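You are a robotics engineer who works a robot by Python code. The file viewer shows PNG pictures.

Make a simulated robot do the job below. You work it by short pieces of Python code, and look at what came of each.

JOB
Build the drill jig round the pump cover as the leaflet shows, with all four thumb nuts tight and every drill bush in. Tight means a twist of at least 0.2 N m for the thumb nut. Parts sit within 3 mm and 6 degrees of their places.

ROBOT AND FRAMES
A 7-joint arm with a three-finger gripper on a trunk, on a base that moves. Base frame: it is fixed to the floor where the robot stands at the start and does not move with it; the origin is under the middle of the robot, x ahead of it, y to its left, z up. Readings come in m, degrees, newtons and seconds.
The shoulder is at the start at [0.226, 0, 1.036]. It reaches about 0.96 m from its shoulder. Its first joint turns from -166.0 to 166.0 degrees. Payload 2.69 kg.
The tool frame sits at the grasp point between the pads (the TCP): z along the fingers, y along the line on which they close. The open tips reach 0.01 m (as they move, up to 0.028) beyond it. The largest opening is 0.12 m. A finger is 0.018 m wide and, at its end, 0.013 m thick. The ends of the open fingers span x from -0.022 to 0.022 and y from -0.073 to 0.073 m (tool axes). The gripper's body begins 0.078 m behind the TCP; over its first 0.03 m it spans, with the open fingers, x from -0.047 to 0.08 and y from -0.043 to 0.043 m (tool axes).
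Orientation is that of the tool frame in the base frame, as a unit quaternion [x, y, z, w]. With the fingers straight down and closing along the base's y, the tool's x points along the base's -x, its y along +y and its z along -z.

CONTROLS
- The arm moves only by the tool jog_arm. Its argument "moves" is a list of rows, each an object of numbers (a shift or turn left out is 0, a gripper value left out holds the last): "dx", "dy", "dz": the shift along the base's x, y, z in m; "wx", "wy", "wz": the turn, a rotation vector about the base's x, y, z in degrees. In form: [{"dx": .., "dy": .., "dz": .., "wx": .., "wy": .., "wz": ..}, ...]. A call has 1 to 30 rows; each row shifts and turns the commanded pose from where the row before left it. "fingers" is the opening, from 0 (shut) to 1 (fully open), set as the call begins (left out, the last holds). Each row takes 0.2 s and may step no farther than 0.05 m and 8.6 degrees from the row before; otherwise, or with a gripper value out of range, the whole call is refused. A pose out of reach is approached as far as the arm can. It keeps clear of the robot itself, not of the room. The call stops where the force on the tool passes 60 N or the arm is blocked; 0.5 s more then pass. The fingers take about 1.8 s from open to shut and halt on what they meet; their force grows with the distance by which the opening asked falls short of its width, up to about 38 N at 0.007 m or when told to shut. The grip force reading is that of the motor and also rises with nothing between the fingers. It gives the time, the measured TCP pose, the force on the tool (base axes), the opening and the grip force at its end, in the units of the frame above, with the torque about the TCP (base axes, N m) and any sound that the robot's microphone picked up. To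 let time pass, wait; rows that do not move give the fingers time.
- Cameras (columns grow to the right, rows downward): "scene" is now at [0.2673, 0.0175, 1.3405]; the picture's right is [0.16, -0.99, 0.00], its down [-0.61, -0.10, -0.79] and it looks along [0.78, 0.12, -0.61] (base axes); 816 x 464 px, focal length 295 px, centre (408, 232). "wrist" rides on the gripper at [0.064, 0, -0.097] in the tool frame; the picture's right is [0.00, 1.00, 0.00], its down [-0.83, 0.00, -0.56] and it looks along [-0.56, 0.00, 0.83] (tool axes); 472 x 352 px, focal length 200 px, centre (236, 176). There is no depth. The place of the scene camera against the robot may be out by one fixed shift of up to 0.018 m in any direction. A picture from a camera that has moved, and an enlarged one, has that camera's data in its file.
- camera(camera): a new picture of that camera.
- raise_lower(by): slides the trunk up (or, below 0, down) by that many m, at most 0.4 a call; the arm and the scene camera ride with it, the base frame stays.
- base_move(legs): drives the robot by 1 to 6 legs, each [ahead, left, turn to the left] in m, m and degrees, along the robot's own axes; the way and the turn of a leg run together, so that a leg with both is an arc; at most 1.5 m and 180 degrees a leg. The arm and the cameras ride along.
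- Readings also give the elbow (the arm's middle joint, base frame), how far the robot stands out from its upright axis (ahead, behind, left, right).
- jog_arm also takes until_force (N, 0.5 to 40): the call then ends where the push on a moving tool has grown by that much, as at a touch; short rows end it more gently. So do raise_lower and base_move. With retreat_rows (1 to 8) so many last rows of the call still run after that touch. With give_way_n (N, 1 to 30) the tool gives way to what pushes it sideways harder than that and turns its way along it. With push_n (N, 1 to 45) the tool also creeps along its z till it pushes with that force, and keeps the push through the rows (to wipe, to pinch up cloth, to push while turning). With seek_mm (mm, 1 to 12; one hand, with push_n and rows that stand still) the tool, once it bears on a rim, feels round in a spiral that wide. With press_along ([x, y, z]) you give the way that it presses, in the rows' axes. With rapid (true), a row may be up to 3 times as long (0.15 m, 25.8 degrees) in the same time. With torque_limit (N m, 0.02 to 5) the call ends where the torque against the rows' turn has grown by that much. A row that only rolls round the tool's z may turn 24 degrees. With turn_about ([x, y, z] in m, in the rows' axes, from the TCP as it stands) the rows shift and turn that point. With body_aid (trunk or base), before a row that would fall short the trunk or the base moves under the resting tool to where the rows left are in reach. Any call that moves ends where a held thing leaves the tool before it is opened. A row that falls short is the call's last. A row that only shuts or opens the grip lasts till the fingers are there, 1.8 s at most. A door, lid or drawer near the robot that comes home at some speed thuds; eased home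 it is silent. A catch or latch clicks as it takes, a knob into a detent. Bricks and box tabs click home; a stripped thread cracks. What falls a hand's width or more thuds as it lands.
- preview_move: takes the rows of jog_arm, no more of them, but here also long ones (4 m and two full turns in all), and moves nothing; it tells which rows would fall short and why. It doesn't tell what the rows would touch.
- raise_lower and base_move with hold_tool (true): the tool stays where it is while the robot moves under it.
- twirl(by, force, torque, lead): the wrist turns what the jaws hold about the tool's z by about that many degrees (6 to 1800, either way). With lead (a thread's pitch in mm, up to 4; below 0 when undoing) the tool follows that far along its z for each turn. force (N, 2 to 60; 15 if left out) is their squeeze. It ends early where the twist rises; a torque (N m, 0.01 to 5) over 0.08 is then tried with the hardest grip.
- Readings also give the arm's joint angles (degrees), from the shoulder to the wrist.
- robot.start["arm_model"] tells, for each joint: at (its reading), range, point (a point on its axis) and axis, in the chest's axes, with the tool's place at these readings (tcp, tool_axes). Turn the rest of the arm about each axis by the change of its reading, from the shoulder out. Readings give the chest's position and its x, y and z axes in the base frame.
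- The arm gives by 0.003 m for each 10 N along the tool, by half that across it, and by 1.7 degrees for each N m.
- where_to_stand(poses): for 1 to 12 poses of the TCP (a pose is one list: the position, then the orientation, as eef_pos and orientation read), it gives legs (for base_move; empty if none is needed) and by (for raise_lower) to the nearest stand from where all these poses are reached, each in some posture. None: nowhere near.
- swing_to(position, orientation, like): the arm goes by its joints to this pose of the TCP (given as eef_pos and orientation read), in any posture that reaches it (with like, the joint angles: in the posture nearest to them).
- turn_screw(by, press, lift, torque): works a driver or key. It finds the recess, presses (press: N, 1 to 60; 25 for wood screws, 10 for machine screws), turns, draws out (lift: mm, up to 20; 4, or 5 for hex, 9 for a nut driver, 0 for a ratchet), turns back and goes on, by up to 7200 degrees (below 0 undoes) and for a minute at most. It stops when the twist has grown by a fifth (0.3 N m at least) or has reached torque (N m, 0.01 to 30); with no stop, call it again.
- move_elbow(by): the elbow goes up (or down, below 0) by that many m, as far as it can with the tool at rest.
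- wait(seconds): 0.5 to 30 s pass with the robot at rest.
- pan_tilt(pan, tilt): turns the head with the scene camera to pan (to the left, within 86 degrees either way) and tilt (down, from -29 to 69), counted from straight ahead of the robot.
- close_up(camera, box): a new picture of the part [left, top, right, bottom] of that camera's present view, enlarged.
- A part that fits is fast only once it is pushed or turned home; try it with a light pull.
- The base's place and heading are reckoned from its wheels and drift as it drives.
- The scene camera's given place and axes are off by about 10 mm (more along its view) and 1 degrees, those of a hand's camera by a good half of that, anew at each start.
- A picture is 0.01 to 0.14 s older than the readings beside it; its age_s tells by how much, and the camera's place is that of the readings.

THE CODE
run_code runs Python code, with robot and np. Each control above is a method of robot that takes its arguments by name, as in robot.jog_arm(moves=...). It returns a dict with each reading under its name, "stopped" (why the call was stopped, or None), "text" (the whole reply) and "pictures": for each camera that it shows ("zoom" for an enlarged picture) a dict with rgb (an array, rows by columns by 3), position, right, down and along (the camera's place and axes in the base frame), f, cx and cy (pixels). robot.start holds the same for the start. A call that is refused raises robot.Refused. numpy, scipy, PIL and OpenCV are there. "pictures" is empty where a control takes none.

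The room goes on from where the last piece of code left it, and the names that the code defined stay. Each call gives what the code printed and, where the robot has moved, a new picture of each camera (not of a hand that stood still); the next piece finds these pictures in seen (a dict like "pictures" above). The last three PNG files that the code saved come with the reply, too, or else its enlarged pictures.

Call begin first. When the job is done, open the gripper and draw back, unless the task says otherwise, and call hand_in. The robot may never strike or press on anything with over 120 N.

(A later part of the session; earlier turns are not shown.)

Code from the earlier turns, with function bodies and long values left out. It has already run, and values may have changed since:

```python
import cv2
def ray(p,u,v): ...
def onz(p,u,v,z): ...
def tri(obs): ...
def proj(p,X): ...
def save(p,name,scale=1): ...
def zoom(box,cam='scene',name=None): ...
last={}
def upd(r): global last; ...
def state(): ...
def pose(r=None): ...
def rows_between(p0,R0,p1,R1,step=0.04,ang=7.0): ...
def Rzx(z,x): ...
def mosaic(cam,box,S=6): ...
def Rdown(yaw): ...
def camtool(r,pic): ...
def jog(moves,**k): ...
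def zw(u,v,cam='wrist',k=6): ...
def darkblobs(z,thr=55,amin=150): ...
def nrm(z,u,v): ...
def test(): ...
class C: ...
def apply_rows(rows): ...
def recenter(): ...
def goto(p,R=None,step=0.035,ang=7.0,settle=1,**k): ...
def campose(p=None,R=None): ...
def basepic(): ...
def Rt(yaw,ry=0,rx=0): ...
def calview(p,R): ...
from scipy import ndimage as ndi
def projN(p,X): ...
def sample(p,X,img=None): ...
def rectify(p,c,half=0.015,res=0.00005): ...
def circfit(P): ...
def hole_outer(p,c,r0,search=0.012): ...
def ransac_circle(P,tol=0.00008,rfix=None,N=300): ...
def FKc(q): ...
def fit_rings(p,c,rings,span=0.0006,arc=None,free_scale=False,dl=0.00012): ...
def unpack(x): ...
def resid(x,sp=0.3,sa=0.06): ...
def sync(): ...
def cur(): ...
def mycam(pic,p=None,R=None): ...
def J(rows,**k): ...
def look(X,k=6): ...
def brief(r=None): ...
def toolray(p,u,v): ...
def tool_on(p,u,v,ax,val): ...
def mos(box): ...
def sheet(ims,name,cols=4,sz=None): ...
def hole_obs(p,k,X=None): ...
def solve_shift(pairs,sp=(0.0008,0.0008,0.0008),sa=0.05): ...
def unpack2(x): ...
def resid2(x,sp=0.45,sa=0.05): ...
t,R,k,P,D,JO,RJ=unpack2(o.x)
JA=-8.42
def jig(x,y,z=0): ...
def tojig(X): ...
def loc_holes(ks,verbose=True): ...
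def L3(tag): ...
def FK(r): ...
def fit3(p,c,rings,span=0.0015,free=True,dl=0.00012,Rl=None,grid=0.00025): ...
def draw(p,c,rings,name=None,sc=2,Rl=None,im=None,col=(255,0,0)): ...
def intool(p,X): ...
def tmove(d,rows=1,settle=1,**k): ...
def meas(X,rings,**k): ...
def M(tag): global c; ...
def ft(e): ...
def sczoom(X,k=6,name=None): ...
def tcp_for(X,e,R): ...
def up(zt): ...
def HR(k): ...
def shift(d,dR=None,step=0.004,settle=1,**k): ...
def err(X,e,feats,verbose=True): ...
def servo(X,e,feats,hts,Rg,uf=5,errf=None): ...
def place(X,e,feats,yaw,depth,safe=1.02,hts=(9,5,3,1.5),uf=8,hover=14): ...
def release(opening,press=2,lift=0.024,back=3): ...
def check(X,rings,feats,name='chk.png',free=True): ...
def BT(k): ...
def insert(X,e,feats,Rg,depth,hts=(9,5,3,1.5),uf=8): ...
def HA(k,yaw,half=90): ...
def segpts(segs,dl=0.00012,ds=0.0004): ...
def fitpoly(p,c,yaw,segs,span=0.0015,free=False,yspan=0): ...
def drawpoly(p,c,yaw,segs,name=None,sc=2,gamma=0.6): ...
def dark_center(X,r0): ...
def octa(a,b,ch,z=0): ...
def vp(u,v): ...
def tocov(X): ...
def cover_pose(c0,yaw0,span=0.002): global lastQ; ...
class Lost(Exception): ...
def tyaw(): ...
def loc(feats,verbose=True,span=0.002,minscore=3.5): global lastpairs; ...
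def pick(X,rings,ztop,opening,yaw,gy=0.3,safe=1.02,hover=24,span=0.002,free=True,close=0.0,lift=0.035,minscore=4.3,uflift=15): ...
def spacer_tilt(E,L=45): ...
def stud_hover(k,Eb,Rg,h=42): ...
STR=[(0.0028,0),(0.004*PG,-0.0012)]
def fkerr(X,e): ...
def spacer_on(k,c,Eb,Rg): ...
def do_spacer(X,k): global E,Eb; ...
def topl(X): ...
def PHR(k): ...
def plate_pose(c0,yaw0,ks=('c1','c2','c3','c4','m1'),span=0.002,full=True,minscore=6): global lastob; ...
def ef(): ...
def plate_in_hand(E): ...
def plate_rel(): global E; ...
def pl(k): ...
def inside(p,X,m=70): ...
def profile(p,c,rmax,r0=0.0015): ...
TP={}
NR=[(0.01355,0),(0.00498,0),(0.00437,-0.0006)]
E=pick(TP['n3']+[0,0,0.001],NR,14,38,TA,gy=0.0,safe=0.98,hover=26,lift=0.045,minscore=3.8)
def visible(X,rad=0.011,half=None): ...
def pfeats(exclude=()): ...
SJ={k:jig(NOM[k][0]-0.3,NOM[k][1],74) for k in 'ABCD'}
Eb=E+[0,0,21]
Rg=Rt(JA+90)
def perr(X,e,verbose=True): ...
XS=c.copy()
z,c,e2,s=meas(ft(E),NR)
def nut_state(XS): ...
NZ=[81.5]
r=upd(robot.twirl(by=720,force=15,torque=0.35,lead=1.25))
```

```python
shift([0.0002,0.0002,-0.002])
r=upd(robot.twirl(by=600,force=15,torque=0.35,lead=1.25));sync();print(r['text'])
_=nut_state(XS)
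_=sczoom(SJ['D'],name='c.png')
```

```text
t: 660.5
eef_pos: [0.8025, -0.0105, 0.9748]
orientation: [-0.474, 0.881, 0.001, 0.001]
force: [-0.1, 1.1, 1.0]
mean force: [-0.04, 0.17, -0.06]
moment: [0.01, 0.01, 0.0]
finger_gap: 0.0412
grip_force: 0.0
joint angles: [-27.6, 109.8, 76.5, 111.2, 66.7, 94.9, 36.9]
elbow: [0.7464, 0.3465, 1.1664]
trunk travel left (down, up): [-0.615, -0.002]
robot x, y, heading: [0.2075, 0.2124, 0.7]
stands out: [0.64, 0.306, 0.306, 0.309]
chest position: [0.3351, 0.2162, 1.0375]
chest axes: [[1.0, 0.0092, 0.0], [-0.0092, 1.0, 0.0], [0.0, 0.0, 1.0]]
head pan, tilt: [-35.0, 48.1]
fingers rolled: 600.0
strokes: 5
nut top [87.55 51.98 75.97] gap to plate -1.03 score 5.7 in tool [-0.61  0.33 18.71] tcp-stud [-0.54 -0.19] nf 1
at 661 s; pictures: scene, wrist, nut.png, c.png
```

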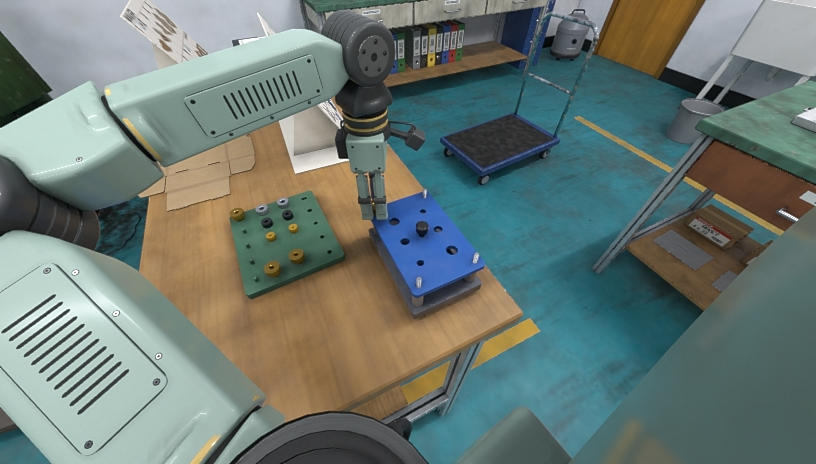

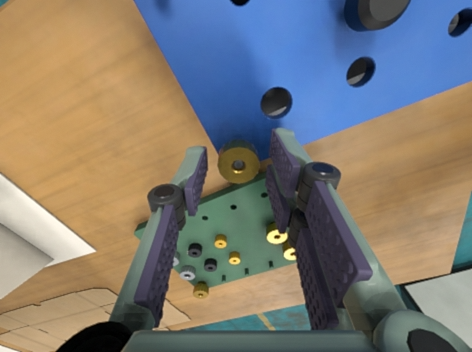

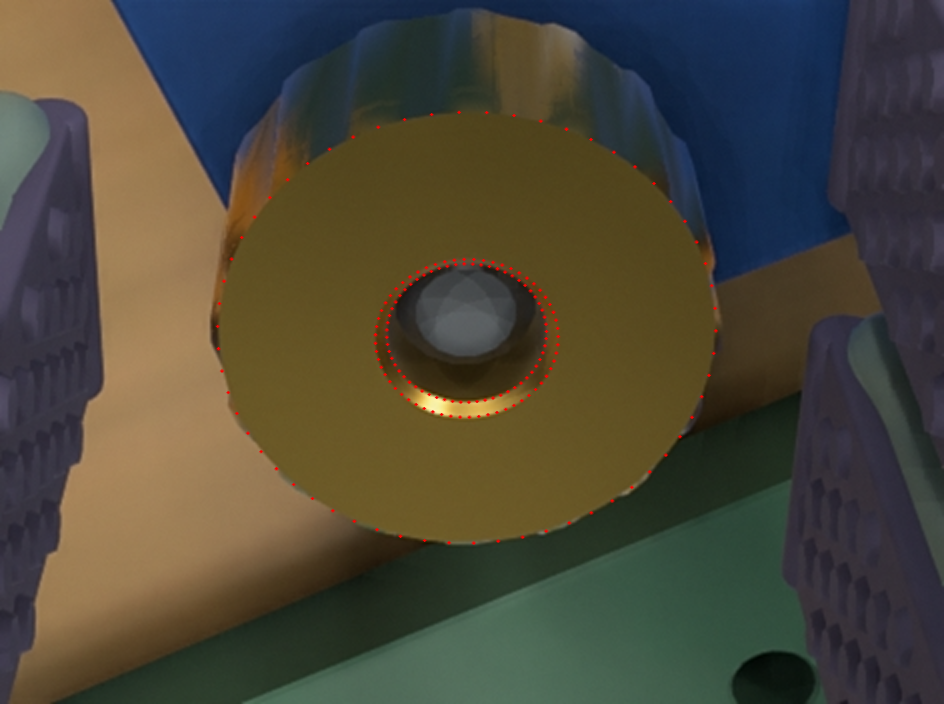

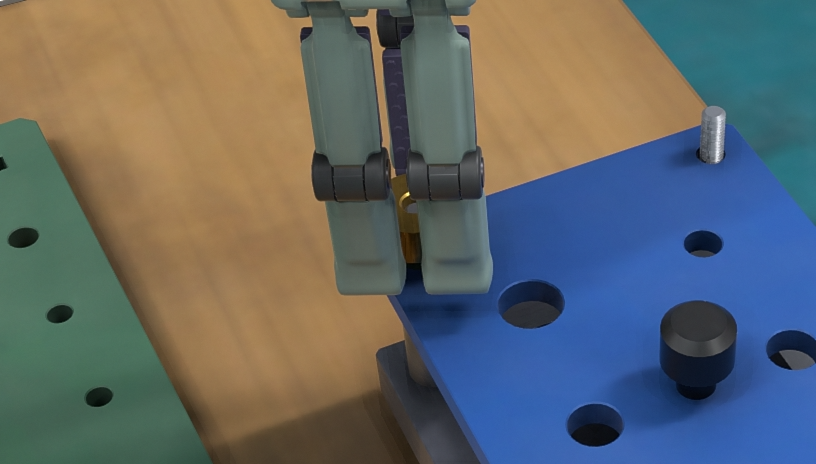

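```python
def stud_depth():
    X=np.r_[XS[:2],JO[2]+NZ[0]*1e-3];z=look(X);c,s=fit3(z,X,NR,span=0.002)
    out=[]
    for dd in np.arange(2,7.01,0.25):
        c2,s2=fit3(z,c-[0,0,dd*1e-3],[(0.0028,0,(tyaw()-100,tyaw()+100))],free=False,span=0.0,grid=0.001);out.append((round(s2,2),dd,np.round((c2-c)[:2]*1000,2)))
    best=max(out,key=lambda o:o[0]-2*np.linalg.norm(o[2]));print('stud below nut top',best);return best[1]
stud_depth()
shift([0.0003,0.0003,-0.003])
J([{}],fingers=0.0);state();print(brief())
for i in range(8):
    r=J([{'wz':-3}]*4+[{}]*2,torque_limit=0.3);print(brief(),r['joint angles'][6])
    if r['stopped'] or abs(r['moment'][2])>0.3: break
```

```text
stud below nut top (np.float64(6.33), np.float64(3.0), array([-0.01, -0.  ]))
t=662.5 fk=[801.5  -9.1 970.9] rd=[801.8  -8.7 972.1] ypr=[56.64 -0.18  0.13] F=[-0.47, 0.29, -0.05] M=[-0.01, -0.03, -0.01] gap=0.027 gf=37.7 stop=None
t=664.6 fk=[801.7  -8.9 970.9] rd=[801.8  -8.7 972.1] ypr=[45.21 -0.02  0.11] F=[1.55, 2.11, 0.02] M=[-0.04, 0.01, 0.17] gap=0.027 gf=37.6 stop=None 47.8
t=665.9 fk=[801.4  -9.4 970.6] rd=[801.6  -9.  972. ] ypr=[33.05  0.03  0.26] F=[-2.77, 2.42, 0.42] M=[-0.01, -0.03, 0.25] gap=0.0272 gf=37.7 stop=None 59.3
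t=667.2 fk=[801.3  -9.1 971.3] rd=[801.4  -9.1 972. ] ypr=[21.11  0.04  0.27] F=[-0.25, 0.35, 0.07] M=[0.03, -0.01, 0.2] gap=0.0272 gf=37.7 stop=None 70.7
t=669.1 fk=[800.7  -9.2 970.9] rd=[801.1  -9.3 972.1] ypr=[ 8.97 -0.02  0.22] F=[-1.66, 0.35, -0.24] M=[0.03, 0.03, 0.11] gap=0.0272 gf=38.0 stop=None 82.2
t=671.2 fk=[801.1  -9.4 972.2] rd=[800.9  -9.2 972.1] ypr=[-2.88  0.21  0.01] F=[-0.68, 0.24, 0.22] M=[-0.01, 0.01, 0.27] gap=0.0272 gf=37.4 stop=None 94.7
t=672.5 fk=[800.9  -9.4 972.3] rd=[800.9  -9.2 972.3] ypr=[-14.86   0.12  -0.09] F=[-2.52, 0.36, -3.32] M=[-0.01, 0.04, 0.29] gap=0.0269 gf=38.4 stop=None 106.1
t=673.8 fk=[801.   -9.4 972.1] rd=[800.9  -9.2 972.3] ypr=[-26.55   0.35  -0.16] F=[-3.38, 2.53, 0.26] M=[-0.02, 0.05, 0.3] gap=0.0269 gf=38.2 stop=None 118.7
t=675.5 fk=[800.6  -9.4 972. ] rd=[800.8  -9.  972.3] ypr=[-38.72   0.15  -0.15] F=[-3.74, 1.63, -2.17] M=[0.02, 0.11, 0.23] gap=0.0269 gf=37.4 stop=None 130.2
at 676 s; pictures: scene, wrist, 1245_zoom.png
```

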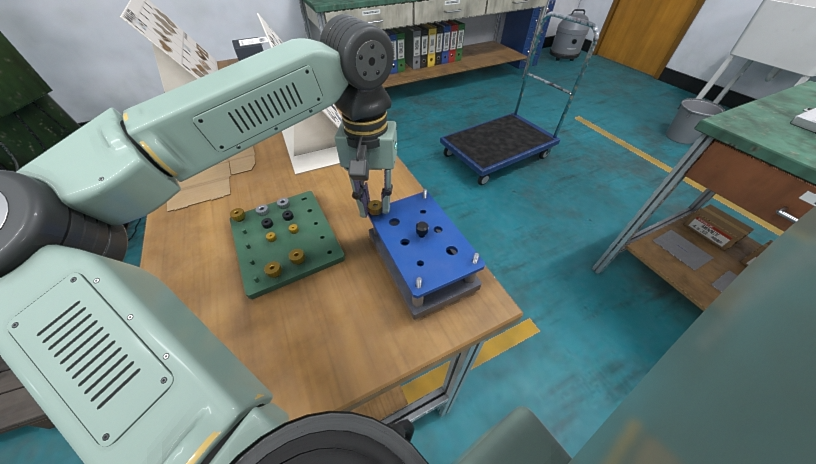

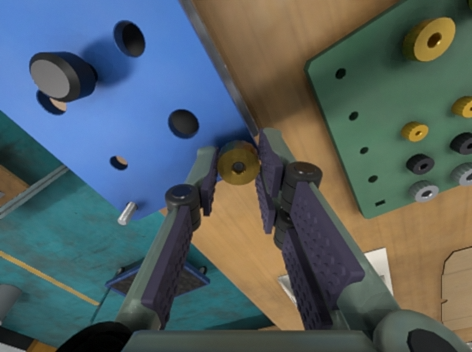

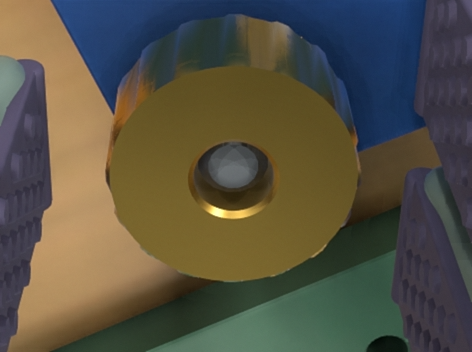

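```python
def knurl():
    X=np.r_[XS[:2],JO[2]+0.077];z=look(X-[0,0,0.003]);c,s=fit3(z,X,NR,span=0.0015)
    th=np.radians(np.arange(-55,55,0.25)+180+tyaw());U=np.c_[np.cos(th),np.sin(th),0*th]
    prof=0
    for rr_ in(0.0137,0.0138,0.0139): prof=prof+sample(z,c+U*rr_+[0,0,-0.014])
    return z,c,prof
ims=[]
for i in range(4):
    if i: r=J([{'wz':-2.5}]*2+[{}]*2,torque_limit=0.3)
    ms=[state()['moment'][2] for _ in range(3)];print(brief(),ms)
    z,c,pr=knurl();ims.append(np.asarray(z['rgb']))
sheet([cv2.resize(i.astype(np.uint8),None,fx=2,fy=2,interpolation=cv2.INTER_CUBIC)[:420] for i in ims],'a.png',2)
```

```text
t=677.0 fk=[800.9  -8.8 971.6] rd=[800.8  -9.  972.3] ypr=[-38.82   0.19  -0.24] F=[-3.16, 2.23, -1.92] M=[-0.02, 0.13, 0.18] gap=0.0269 gf=37.6 stop=None [0.13, 0.16, 0.18]
t=679.4 fk=[800.5  -9.1 971.4] rd=[800.9  -9.2 972.2] ypr=[-40.51   0.41  -0.01] F=[0.7, -0.43, 0.59] M=[-0.03, -0.1, -0.05] gap=0.0273 gf=38.4 stop=None [-0.08, -0.05, -0.05]
t=681.8 fk=[801.   -9.1 971.9] rd=[800.9  -9.1 972.3] ypr=[-41.25   0.23  -0.21] F=[0.31, -0.15, 0.17] M=[-0.06, 0.01, -0.04] gap=0.0267 gf=37.9 stop=None [-0.05, -0.07, -0.04]
t=684.2 fk=[800.9  -9.  972.1] rd=[800.8  -9.  972.3] ypr=[-41.97   0.24  -0.27] F=[0.24, -0.14, -0.04] M=[-0.07, 0.01, -0.04] gap=0.0267 gf=37.6 stop=None [-0.14, -0.03, -0.04]
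at 684 s; pictures: scene, wrist, a.png
```

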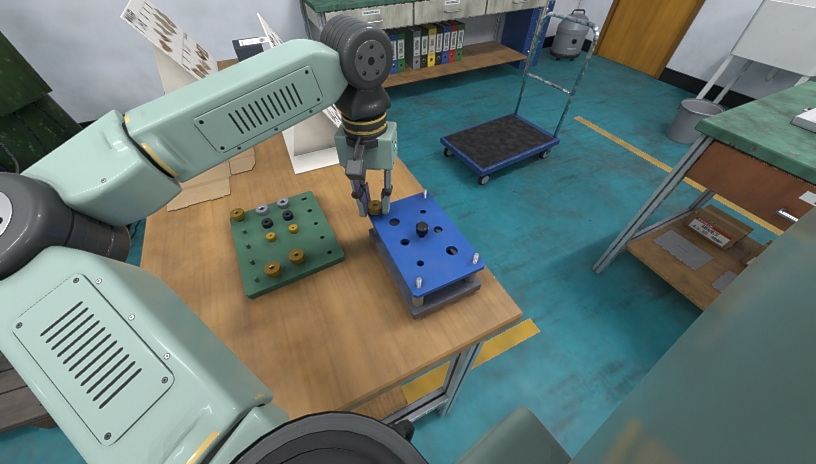

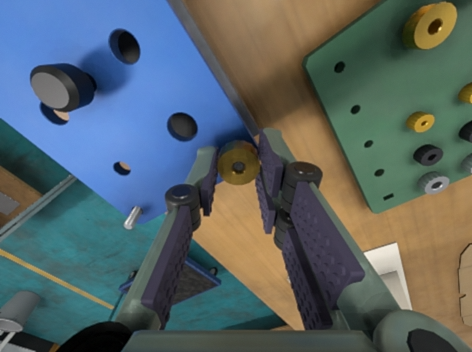

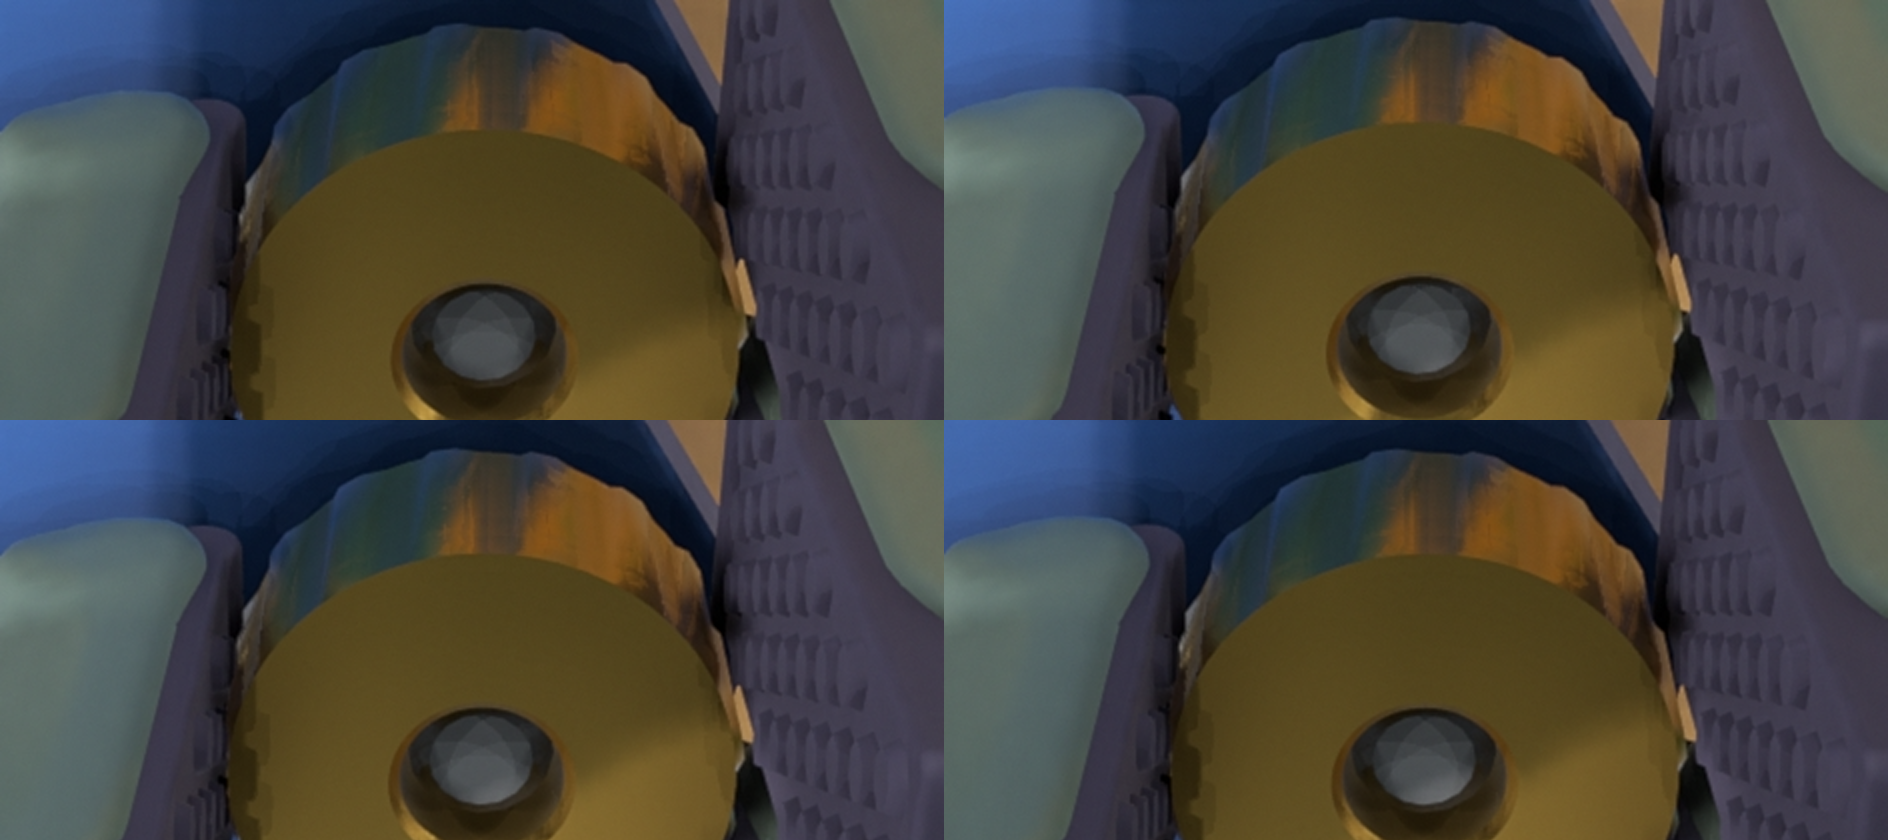

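```python
print(r['stopped'])
J([{}],fingers=42/120);J([{'dz':0.008}]*4+[{}],until_force=8);print(brief())
def nut_on(k,E,yaw):
    global XS,Eb,Rg
    Eb=E+[0,0,21];Rg=Rt(yaw)
    up(1.04)
    goto(np.r_[tcp_for(SJ[k],Eb,Rg)[:2],1.04],Rg,settle=0)
    goto(tcp_for(SJ[k]+[0,0,0.043],Eb,Rg),Rg,settle=2);print(brief(),last['joint angles'])
    F=pfeats();print([np.round(tojig(f[0])) for f in F])
    p,R=loc(F);z=mycam(look(SJ[k]),p,R);c,s=fit3(z,SJ[k],STR,free=False);print('stud',tojig(c),s);_=draw(z,c,STR,'stud.png')
    if s<3.2 or np.linalg.norm(c-SJ[k])>0.0012: raise Lost('stud?')
    XS=c.copy()
    d=servo(None,Eb,None,[22,12,6,2.5],Rg,errf=lambda:perr(XS,Eb))
    r=J([{'dz':-0.001}]*22,until_force=4);print(brief());state();d,_=perr(XS,Eb)
    if d[2]>-0.012: raise Lost('nut not on')
    J([{'dz':-0.0015},{},{}]);print(brief())
    n=int(min(24,(160-last['joint angles'][6])/9))
    r=J([{'wz':-9,'dz':-0.00003}]*n+[{}]*2,torque_limit=0.2);print(brief(),r['joint angles'][6])
    NZ[0]=81.3
    return nut_state(XS)
E=pick(TP['n2']+[0,0,0.001],NR,13,38,85,gy=0.0,safe=1.03,hover=26,lift=0.045,minscore=3.8)
```

```text
stopped in row 2: the torque grew by the amount asked; the commanded pose is now the measured one
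t=687.0 fk=[ 800.6   -8.5 1004.1] rd=[ 803.    -7.4 1004.8] ypr=[-41.99   0.32  -0.26] F=[-0.3, 0.3, 0.4] M=[0.0, 0.03, -0.02] gap=0.0419 gf=0.0 stop=None
   pick err [-1.66  0.92 27.46] score 10.1 X [832.  196.7 886.2]
   pick err [ 0.62 -0.96 15.56] score 10.5 X [832.4 196.2 886.9]
   pick err [0.21 0.48 6.59] score 10.6 X [832.1 196.7 886.2]
   pick err [0.04 0.12 0.32] score 10.5 X [832.1 196.5 886.2]
closed t=697.5 fk=[832.1 196.4 899.6] rd=[833.8 196.4 899.3] ypr=[84.73  0.26  0.05] F=[0.19, -0.42, -0.31] M=[0.0, 0.01, -0.01] gap=0.0274 gf=37.7 stop=None
t=698.7 fk=[833.  195.9 911.5] rd=[834.5 195.  911.9] ypr=[84.85  0.29 -0.02] F=[0.6, -0.9, -1.0] M=[0.01, 0.01, 0.03] gap=0.0274 gf=37.8 stop=None
t=699.6 fk=[832.9 195.6 945.4] rd=[834.1 196.5 944.5] ypr=[84.66  0.26 -0.07] F=[-1.1, -0.4, -0.9] M=[0.01, -0.04, -0.01] gap=0.0274 gf=37.5 stop=None
in hand [-0.2236  0.3949 13.3128] 9.859371185302734
at 700 s; pictures: scene, wrist, inhand.png
```

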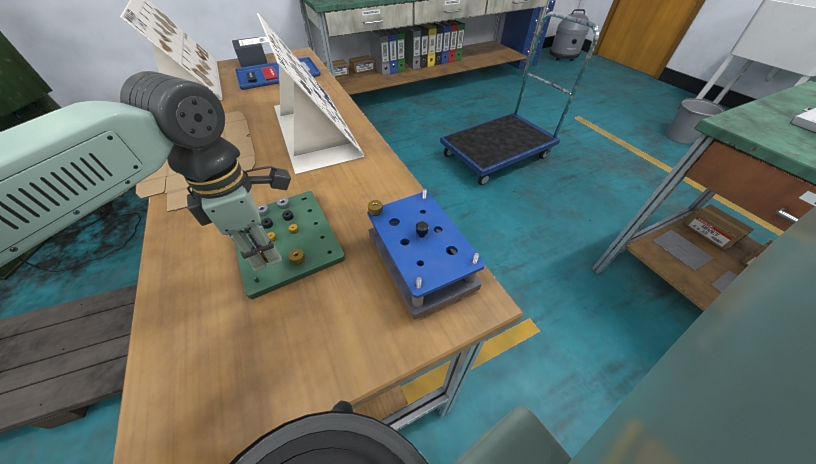

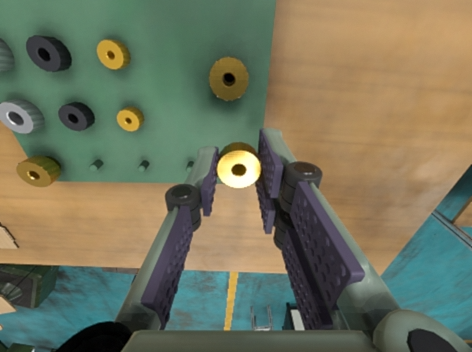

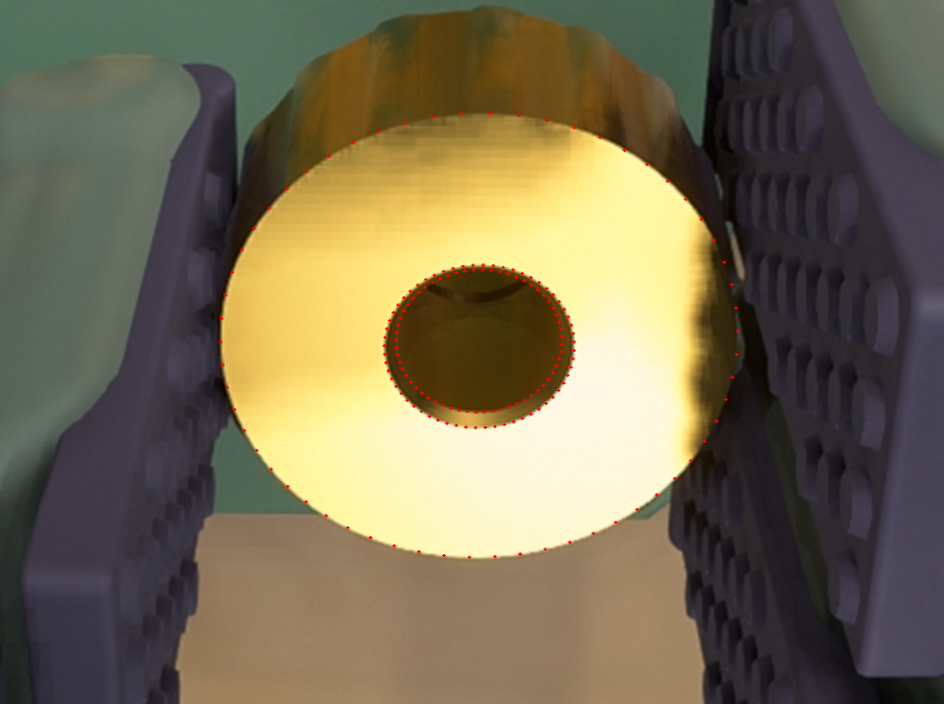

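```python
up(1.04)
goto([0.72,0.03,1.04],Rt(120),settle=0)
_=nut_on('A',E,JA+180)
```

```text
t=705.8 fk=[ 611.3  -86.1 1031.6] rd=[ 611.3  -85.7 1032. ] ypr=[171.52   0.27  -0.23] F=[0.16, 0.2, -0.96] M=[0.0, 0.01, 0.0] gap=0.0274 gf=37.6 stop=None [-9.2, 115.1, 64.7, 120.5, 55.7, 97.1, -110.1]
[array([-52.,  30.,  56.]), array([-52., -30.,  56.])]
   loc [-0.22 -0.82  0.84] [-0.   -0.   -0.01] rms 0.07 [7.0, 6.2]
stud [-87.7734 -52.5914  74.    ] 5.061040878295898
   loc [-0.22 -0.82  0.84] [-0.   -0.   -0.01] rms 0.07 [6.9, 5.9]
   part-target (mm) [-0.85 -0.43 43.9 ] ypr [171.51   0.27  -0.23]
   loc [ 0.05 -0.41  0.8 ] [ 0.01 -0.    0.02] rms 0.12 [7.4, 6.1]
   part-target (mm) [-0.72 -0.59 22.89] ypr [171.46   0.12   0.27]
   loc [-0.15 -0.35  1.53] [ 0.01 -0.    0.02] rms 0.13 [7.5, 5.9]
   part-target (mm) [-0.35  0.44 11.11] ypr [171.41  -0.22  -0.02]
   loc [ 0.1  -0.43  1.47] [ 0.01 -0.    0.02] rms 0.1 [7.7, 5.9]
   part-target (mm) [-0.    0.06  5.96] ypr [171.42  -0.3    0.01]
   loc [-0.18 -0.62  1.49] [ 0.   -0.    0.01] rms 0.06 [7.8, 6.1]
   part-target (mm) [ 0.09 -0.17  2.39] ypr [171.97  -0.28   0.01]
t=714.0 fk=[611.9 -85.9 973.5] rd=[612.7 -84.5 975.7] ypr=[171.83  -0.25  -0.08] F=[-0.4, 0.4, -3.2] M=[0.01, -0.01, 0.0] gap=0.0274 gf=37.4 stop=stopped in row 17: the force on the tool changed by as much as was asked; the commanded pose now lies on the row's line, as far along as the tool got
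   loc [-0.11 -0.85  1.5 ] [ 0.   -0.   -0.01] rms 0.05 [8.0, 6.2]
   part-target (mm) [ -0.08  -0.26 -12.13] ypr [171.94  -0.27   0.01]
t=715.1 fk=[612.6 -86.8 974.8] rd=[613.6 -86.2 975.7] ypr=[171.93  -0.28   0.  ] F=[-1.16, 1.57, -0.59] M=[0.03, -0.02, 0.02] gap=0.0274 gf=37.7 stop=None
t=720.5 fk=[611.3 -86.3 973.5] rd=[611.3 -87.1 974.6] ypr=[-44.57   0.19  -0.15] F=[-4.04, -1.1, -3.33] M=[0.06, 0.17, 0.07] gap=0.0274 gf=38.1 stop=None 101.0
nut top [-87.76 -52.45  80.95] gap to plate 3.95 score 5.5 in tool [-0.19  0.37 13.36] tcp-stud [-0.31  0.  ] nf 3
at 721 s; pictures: scene, wrist, stud.png, nut.png
```

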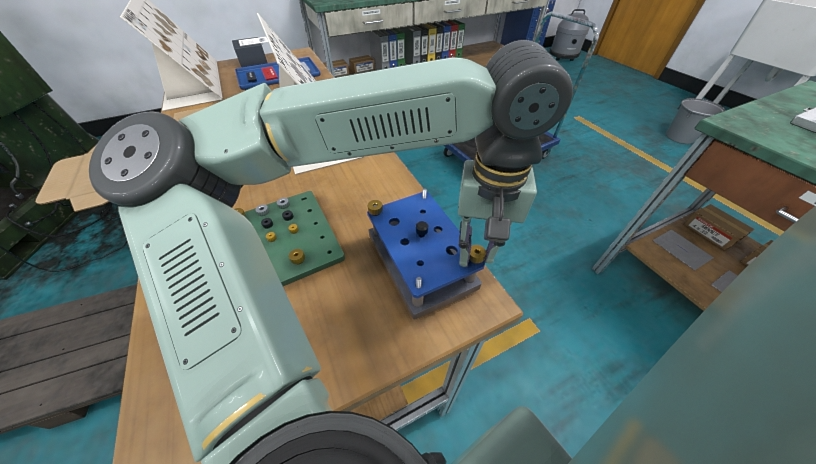

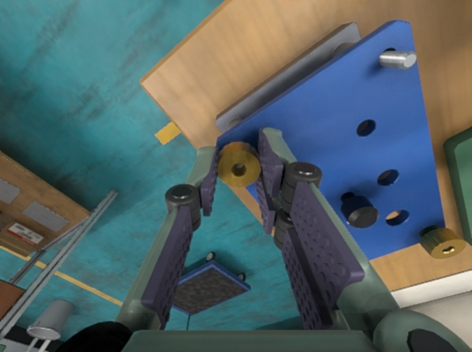

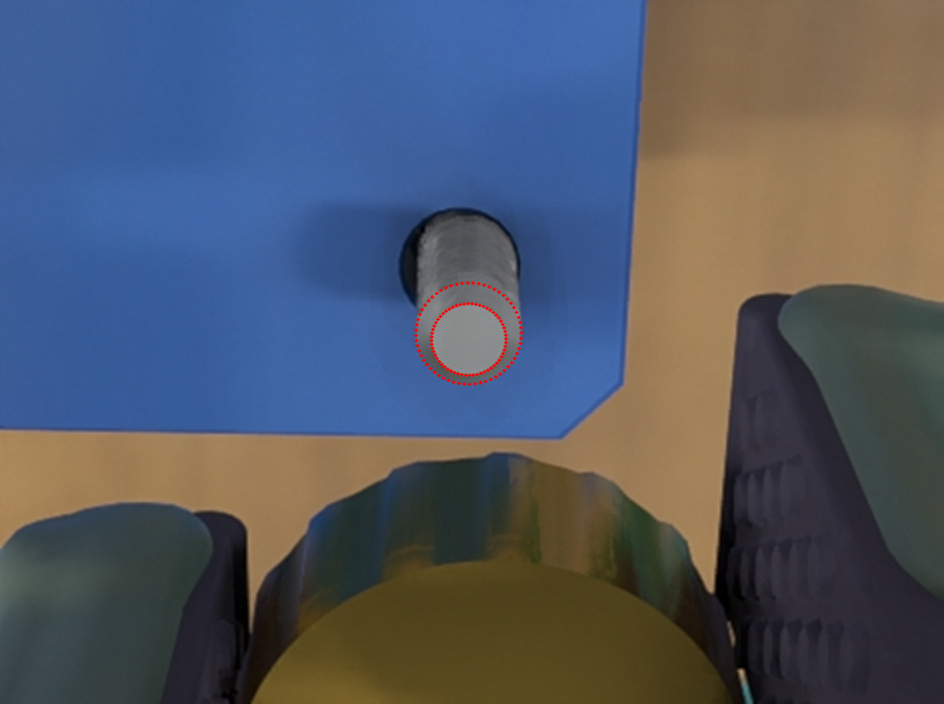

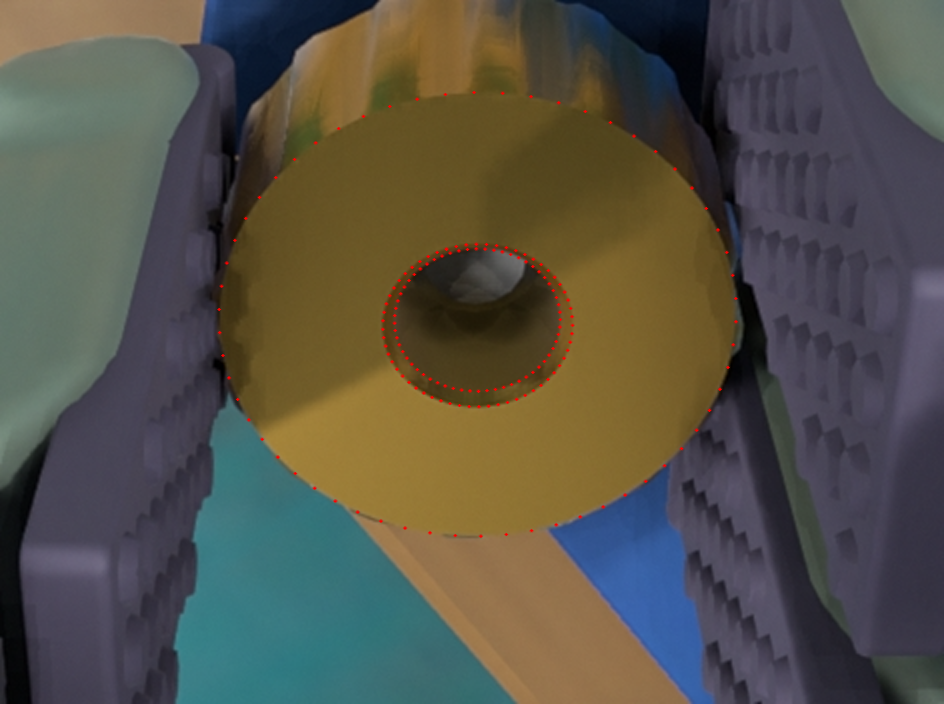

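```python
def relieve():
    f=np.array(state()['mean force']);d=np.array([f[0]*0.00013,f[1]*0.00013,(f[2]+0.8)*0.0003])
    if np.linalg.norm(d)>0.0004: shift(d,settle=2)
    print('relieved',brief())
def tw(by,force=25,torque=0.35):
    r=upd(robot.twirl(by=by,force=force,torque=torque,lead=1.25));sync()
    print(brief());print([l for l in r['text'].split('\n')[-5:] if not l.startswith(('chest','head'))],r['joint angles'])
    return r
relieve()
r=tw(1300)
_=nut_state(XS);stud_depth()
```

```text
relieved t=721.7 fk=[611.6 -86.5 973.5] rd=[611.4 -87.1 974.6] ypr=[-44.65   0.09  -0.13] F=[-4.34, -0.54, -3.57] M=[0.1, 0.12, 0.06] gap=0.0274 gf=37.8 stop=None
t=795.5 fk=[611.4 -87.1 980.9] rd=[612.5 -87.4 981.4] ypr=[-95.43  -0.25  -0.51] F=[0.04, -0.18, 0.02] M=[-0.03, -0.02, 0.04] gap=0.0414 gf=0.0 stop=None
['fingers rolled: 1130.0', 'strokes: 7'] [0.4, 91.0, 59.9, 125.1, 70.4, 113.1, 146.0]
nut top [-87.92 -52.63  77.08] gap to plate 0.08 score 10.8 in tool [ 1.16  0.3  24.98] tcp-stud [-0.34 -1.05] nf 2
stud below nut top (np.float64(14.59), np.float64(3.25), array([ 0.  , -0.02]))
at 795 s; pictures: scene, wrist, nut.png
```

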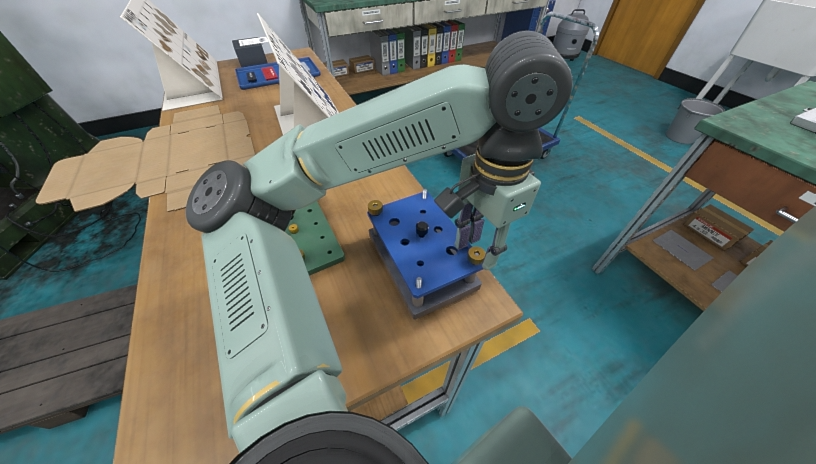

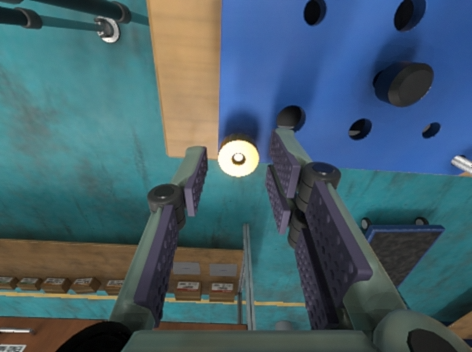

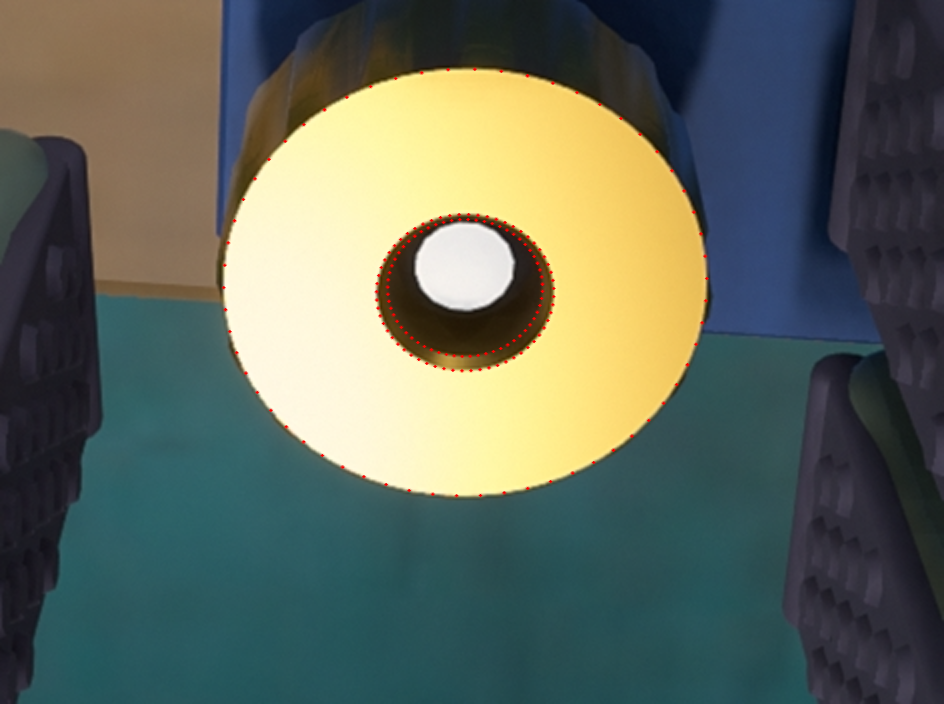

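```python
print(r['text'][-420:])
def regrip_pose(yaw=None,ztop=13):
    """open hand: centre on the nut, level, at a deep grip"""
    Rg=Rt(tyaw() if yaw is None else yaw);e=np.array([-0.1,0.2,ztop]);X=np.r_[XS[:2],JO[2]+NZ[0]*1e-3];st={'X':X}
    def ef():
        z=look(st['X']);c,s=fit3(z,st['X'],NR,span=0.002)
        if s<3.8: raise Lost('nut fit')
        st['X']=c;p,R=cur();d=p+R.apply(e*1e-3)-c;print('   err',np.round(d*1000,2),round(s,1));return d,R
    goto(tcp_for(X+[0,0,0.006],e,Rg),Rg,settle=2,ang=8,fingers=41/120)
    d=servo(None,e,None,[3,0],Rg,errf=ef,uf=6)
    if np.linalg.norm(d[:2])>0.0007: shift(-d*0.8);d,_=ef()
def tighten(maxdeg=120,lim=0.38):
    J([{}],fingers=0.0);state();print('grip',brief())
    y0=tyaw();out=[]
    n=int(min(maxdeg,160-last['joint angles'][6])/4)
    for i in range(3):
        ya=tyaw();m0=last['moment'][2]
        r=J([{'wz':-3}]*min(28,int((162-last['joint angles'][6])/3))+[{}]*2,torque_limit=lim)
        turned=(ya-tyaw())%360;turned=turned-360 if turned>300 else turned
        print(f'  turned {turned:.1f} m0={m0}',brief());out.append((turned,r['stopped']))
        if r['stopped'] and 'torque' in r['stopped'] and turned<4 and i>0: break
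        if last['joint angles'][6]>150: break
    return out
r=upd(robot.move_elbow(by=0.1));sync();print(brief(),r['joint angles'],r['elbow'])
regrip_pose(yaw=40)
out=tighten()
```

```text
0.0414
grip_force: 0.0
joint angles: [0.4, 91.0, 59.9, 125.1, 70.4, 113.1, 146.0]
elbow: [0.7976, 0.1855, 1.0632]
trunk travel left (down, up): [-0.615, -0.002]
robot x, y, heading: [0.2075, 0.2124, 0.7]
stands out: [0.652, 0.306, 0.306, 0.356]
chest position: [0.3348, 0.2149, 1.039]
chest axes: [[1.0, 0.0092, 0.0], [-0.0092, 1.0, 0.0], [0.0, 0.0, 1.0]]
head pan, tilt: [-35.0, 48.1]
fingers rolled: 1130.0
strokes: 7
t=796.5 fk=[611.7 -87.5 980.6] rd=[612.3 -87.4 981.4] ypr=[-95.41  -0.14  -0.45] F=[-0.3, -0.2, 0.3] M=[0.0, 0.01, -0.01] gap=0.0414 gf=0.1 stop=None [-6.8, 105.7, 67.5, 125.0, 63.7, 98.1, 152.6] [0.7801, 0.2266, 1.149]
   err [-0.37 -0.78  9.05] 6.8
   err [-0.01  0.75  3.25] 7.1
   err [-0.92 -0.05 -0.51] 6.5
   err [-0.28 -0.5   0.26] 6.8
grip t=804.0 fk=[611.7 -87.  969.3] rd=[611.8 -86.7 970.4] ypr=[39.87  0.06  0.19] F=[-0.16, 0.02, 0.06] M=[-0.01, 0.02, -0.01] gap=0.0272 gf=37.6 stop=None
  turned 83.8 m0=-0.01 t=810.1 fk=[611.4 -86.  968.7] rd=[613.4 -84.7 969.8] ypr=[-43.9    0.16   0.13] F=[-3.02, 1.92, -0.08] M=[-0.01, 0.01, 0.1] gap=0.0272 gf=37.9 stop=None
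  turned 59.9 m0=0.1 t=814.6 fk=[611.7 -85.7 968.3] rd=[613.9 -84.2 969.7] ypr=[-103.81    0.15    0.01] F=[-3.47, 1.5, 0.22] M=[-0.06, -0.01, 0.24] gap=0.0272 gf=37.7 stop=None
at 815 s; pictures: scene, wrist, 1341_zoom.png, 1343_zoom.png, 1345_zoom.png
```

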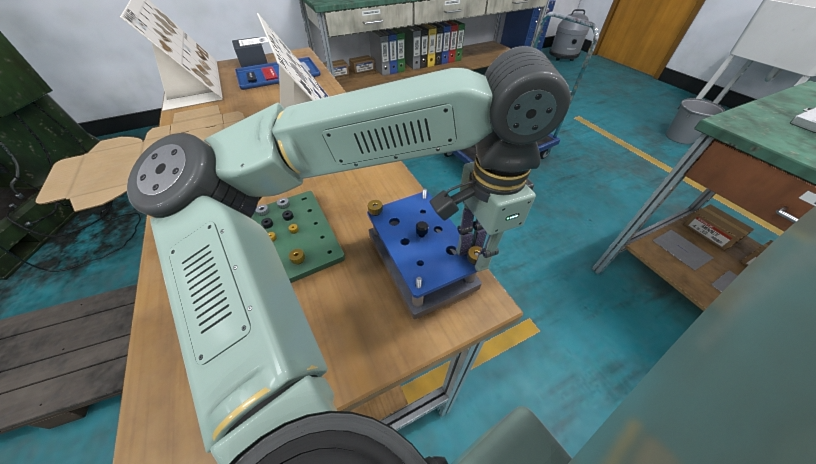

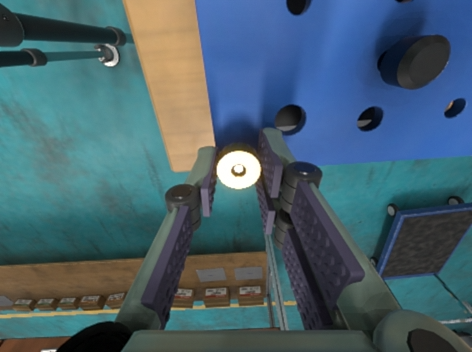

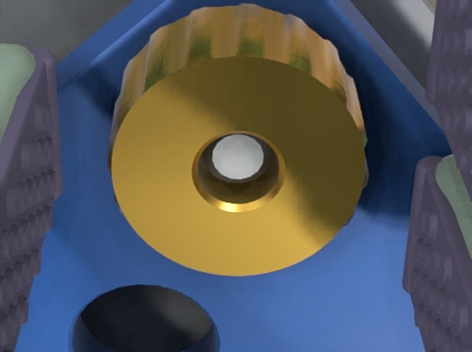

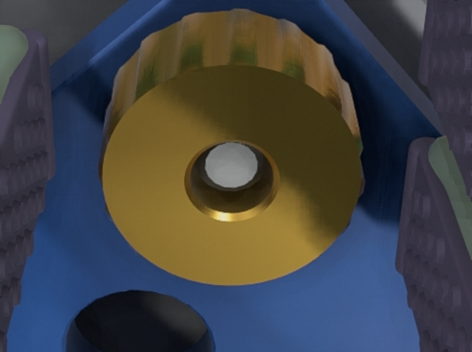

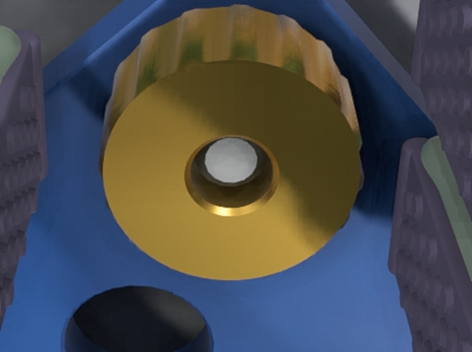

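```python
def knurl_phase(show=None):
    X=np.r_[XS[:2],JO[2]+0.077];z=look(X-[0,0,0.006]);c,s=fit3(z,X,NR,span=0.0015)
    ty=tyaw();a=np.arange(-50,50,0.5);th=np.radians(a+180+ty);U=np.c_[np.cos(th),np.sin(th),0*th];rr=np.arange(0.0128,0.0150,0.00002)
    img=cv2.GaussianBlur(np.asarray(z['rgb']).astype(np.float32),(0,0),0.8)
    v=sample(z,c+[0,0,-0.0137]+U[:,None,:]*rr[None,:,None],img);g=np.linalg.norm(ndi.gaussian_filter1d(v,3,axis=1,order=1),axis=2)
    e_=rr[g.argmax(1)]*1000;e_=e_-np.polyval(np.polyfit(a,e_,2),a);e_=np.clip(e_,-0.3,0.3)
    amp={N:np.mean(e_*np.exp(1j*np.radians(a)*N)) for N in (16,18,20)}
    N=NK[0] or max(amp,key=lambda N:abs(amp[N]))
    ph=np.degrees(np.angle(amp[N]))/N
    return round(ph,1),round((ph+ty)%(360/N),1),N,round(abs(amp[N]),3)
NK=[None]
J([{}],fingers=41/120)
regrip_pose(yaw=45)
print('open',knurl_phase())
J([{}],fingers=0.0);state();print(brief(),knurl_phase())
for i in range(10):
    r=J([{'wz':-2.5}]*2+[{}]*1,torque_limit=0.5);print(round(tyaw(),1),r['moment'],r['force'],(r['stopped'] or '')[:40],'tool-phase, world-phase',knurl_phase())
    if r['stopped']: break
```

```text
err [ 0.89 -2.63  4.34] 7.3
   err [-0.09  0.37  3.03] 7.2
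   err [-0.15  0.34 -0.64] 7.5
open (np.float64(4.3), np.float64(4.3), 16, np.float64(0.085))
t=824.2 fk=[611.8 -86.8 968.1] rd=[612.3 -87.6 967.9] ypr=[44.88  0.04 -0.12] F=[1.33, -1.62, -0.02] M=[-0.01, -0.01, -0.02] gap=0.0265 gf=37.7 stop=None (np.float64(4.4), np.float64(4.2), 16, np.float64(0.087))
40.6 [0.0, -0.02, 0.17] [2.4, -2.5, -0.8]  tool-phase, world-phase (np.float64(5.8), np.float64(1.3), 16, np.float64(0.086))
35.7 [-0.09, 0.05, 0.26] [-0.5, -5.6, 0.1]  tool-phase, world-phase (np.float64(7.6), np.float64(20.8), 16, np.float64(0.086))
30.9 [-0.06, 0.04, 0.32] [0.7, -3.7, 0.3]  tool-phase, world-phase (np.float64(9.3), np.float64(17.7), 16, np.float64(0.086))
26.0 [-0.04, 0.01, 0.3] [0.6, -4.8, -1.0]  tool-phase, world-phase (np.float64(11.2), np.float64(14.7), 16, np.float64(0.085))
20.9 [0.04, -0.03, 0.31] [1.8, -1.6, 1.5]  tool-phase, world-phase (np.float64(-7.3), np.float64(13.5), 16, np.float64(0.084))
15.7 [0.03, 0.1, 0.33] [-1.0, -0.6, 0.8]  tool-phase, world-phase (np.float64(-5.1), np.float64(10.6), 16, np.float64(0.086))
10.8 [0.0, 0.06, 0.31] [-0.9, -1.0, 0.9]  tool-phase, world-phase (np.float64(-3.2), np.float64(7.6), 16, np.float64(0.085))
5.4 [0.04, -0.03, 0.22] [-2.6, -3.3, 0.0]  tool-phase, world-phase (np.float64(0.9), np.float64(6.4), 16, np.float64(0.084))
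0.8 [-0.04, 0.07, 0.3] [1.2, -0.7, 1.3]  tool-phase, world-phase (np.float64(1.9), np.float64(2.7), 16, np.float64(0.084))
-4.3 [-0.03, 0.03, 0.18] [-0.8, -1.0, 0.2]  tool-phase, world-phase (np.float64(3.0), np.float64(21.2), 16, np.float64(0.086))
at 832 s; pictures: scene, wrist, 1377_zoom.png, 1379_zoom.png, 1381_zoom.png
```

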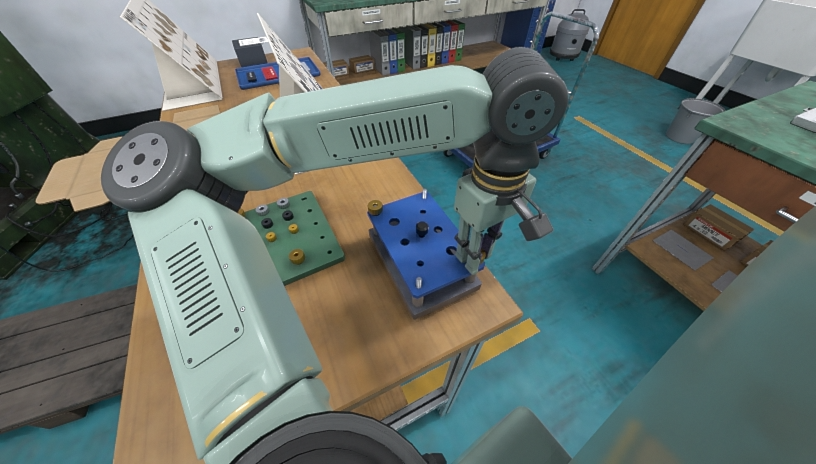

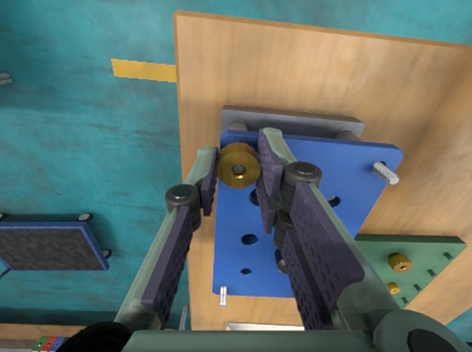

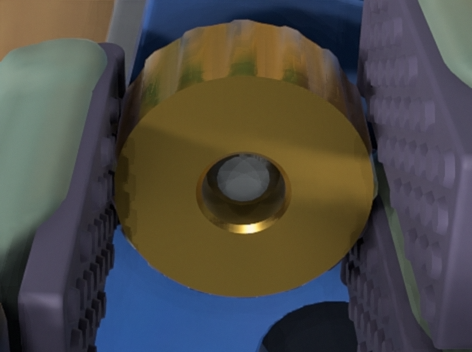

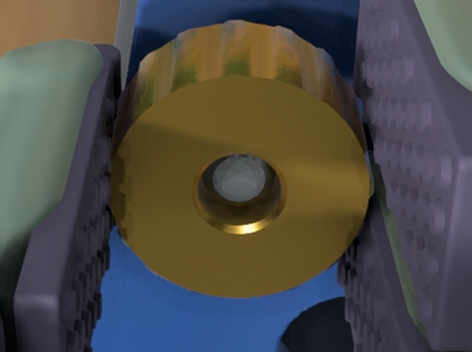

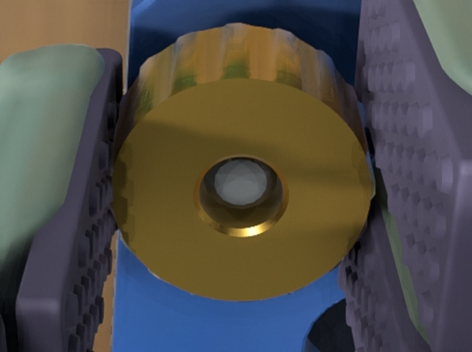

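```python
KNOWN=set(['stopped', 'text', 't', 'eef_pos', 'orientation', 'force', 'mean force', 'moment', 'finger_gap', 'grip_force', 'joint angles', 'elbow', 'trunk travel left (down, up)', 'robot x, y, heading', 'stands out', 'chest position', 'chest axes', 'head pan, tilt', 'pictures',"joints allow a turn about the tool's z of",'fingers rolled','strokes'])
def upd(r):
    global last
    if 'eef_pos' in r: last=r
    for l in r['text'].split('\n'):
        if l.split(':')[0] not in KNOWN and not l.startswith('stopped in row'): print('  !!',l)
    return r
def stud_depth():
    X=np.r_[XS[:2],JO[2]+NZ[0]*1e-3];z=look(X);c,s=fit3(z,X,NR,span=0.002)
    c2,s2=fit3(z,c-[0,0,0.003],[(0.0028,0,(tyaw()-100,tyaw()+100))],free=False,span=0.0005,grid=0.00025)
    o_,d_=z['position'],c2-z['position'];h=np.array([np.cos(np.radians(tyaw())),np.sin(np.radians(tyaw())),0])
    t_=((c-o_)@h)/(d_@h);dep=(c[2]-(o_+t_*d_)[2])*1000;return round(dep,2),round(s2,1)
NK[0]=18
print(stud_depth())
for i in range(14):
    r=J([{'wz':-3}]*2+[{}]*0,torque_limit=0.5);print(round(tyaw(),1),r['moment'][2],r['finger_gap'],(r['stopped'] or '')[:40],[float(x) for x in knurl_phase()],stud_depth() if i%4==1 else '')
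    if r['stopped']: break
```

```text
(np.float64(2.85), np.float64(7.1))
-10.4 0.21 0.0265  [4.6, 14.1, 18.0, 0.032] 
-16.1 0.38 0.0265  [4.9, 8.8, 18.0, 0.034] (np.float64(2.92), np.float64(6.0))
-22.4 0.35 0.0265  [5.7, 3.3, 18.0, 0.033] 
-28.2 0.4 0.0265  [6.5, 18.3, 18.0, 0.03] 
-34.1 0.52 0.0265  [6.6, 12.6, 18.0, 0.03] 
-40.2 0.43 0.0265  [7.2, 7.0, 18.0, 0.029] (np.float64(2.82), np.float64(8.2))
-46.0 0.51 0.0265  [7.4, 1.4, 18.0, 0.031] 
-52.5 0.14 0.0273  [-8.4, 19.1, 18.0, 0.025] 
-58.6 0.31 0.0269  [-3.8, 17.6, 18.0, 0.029] 
-64.2 0.34 0.0269  [1.5, 17.3, 18.0, 0.028] (np.float64(2.74), np.float64(11.5))
-70.1 0.3 0.0273  [5.6, 15.5, 18.0, 0.031] 
-76.6 0.21 0.0268  [-8.0, 15.4, 18.0, 0.027] 
-82.1 0.45 0.0268  [-4.8, 13.1, 18.0, 0.03] 
-88.5 0.25 0.0268  [0.8, 12.3, 18.0, 0.024] (np.float64(2.65), np.float64(15.2))
at 842 s; pictures: scene, wrist, 1412_zoom.png, 1414_zoom.png, 1415_zoom.png
```

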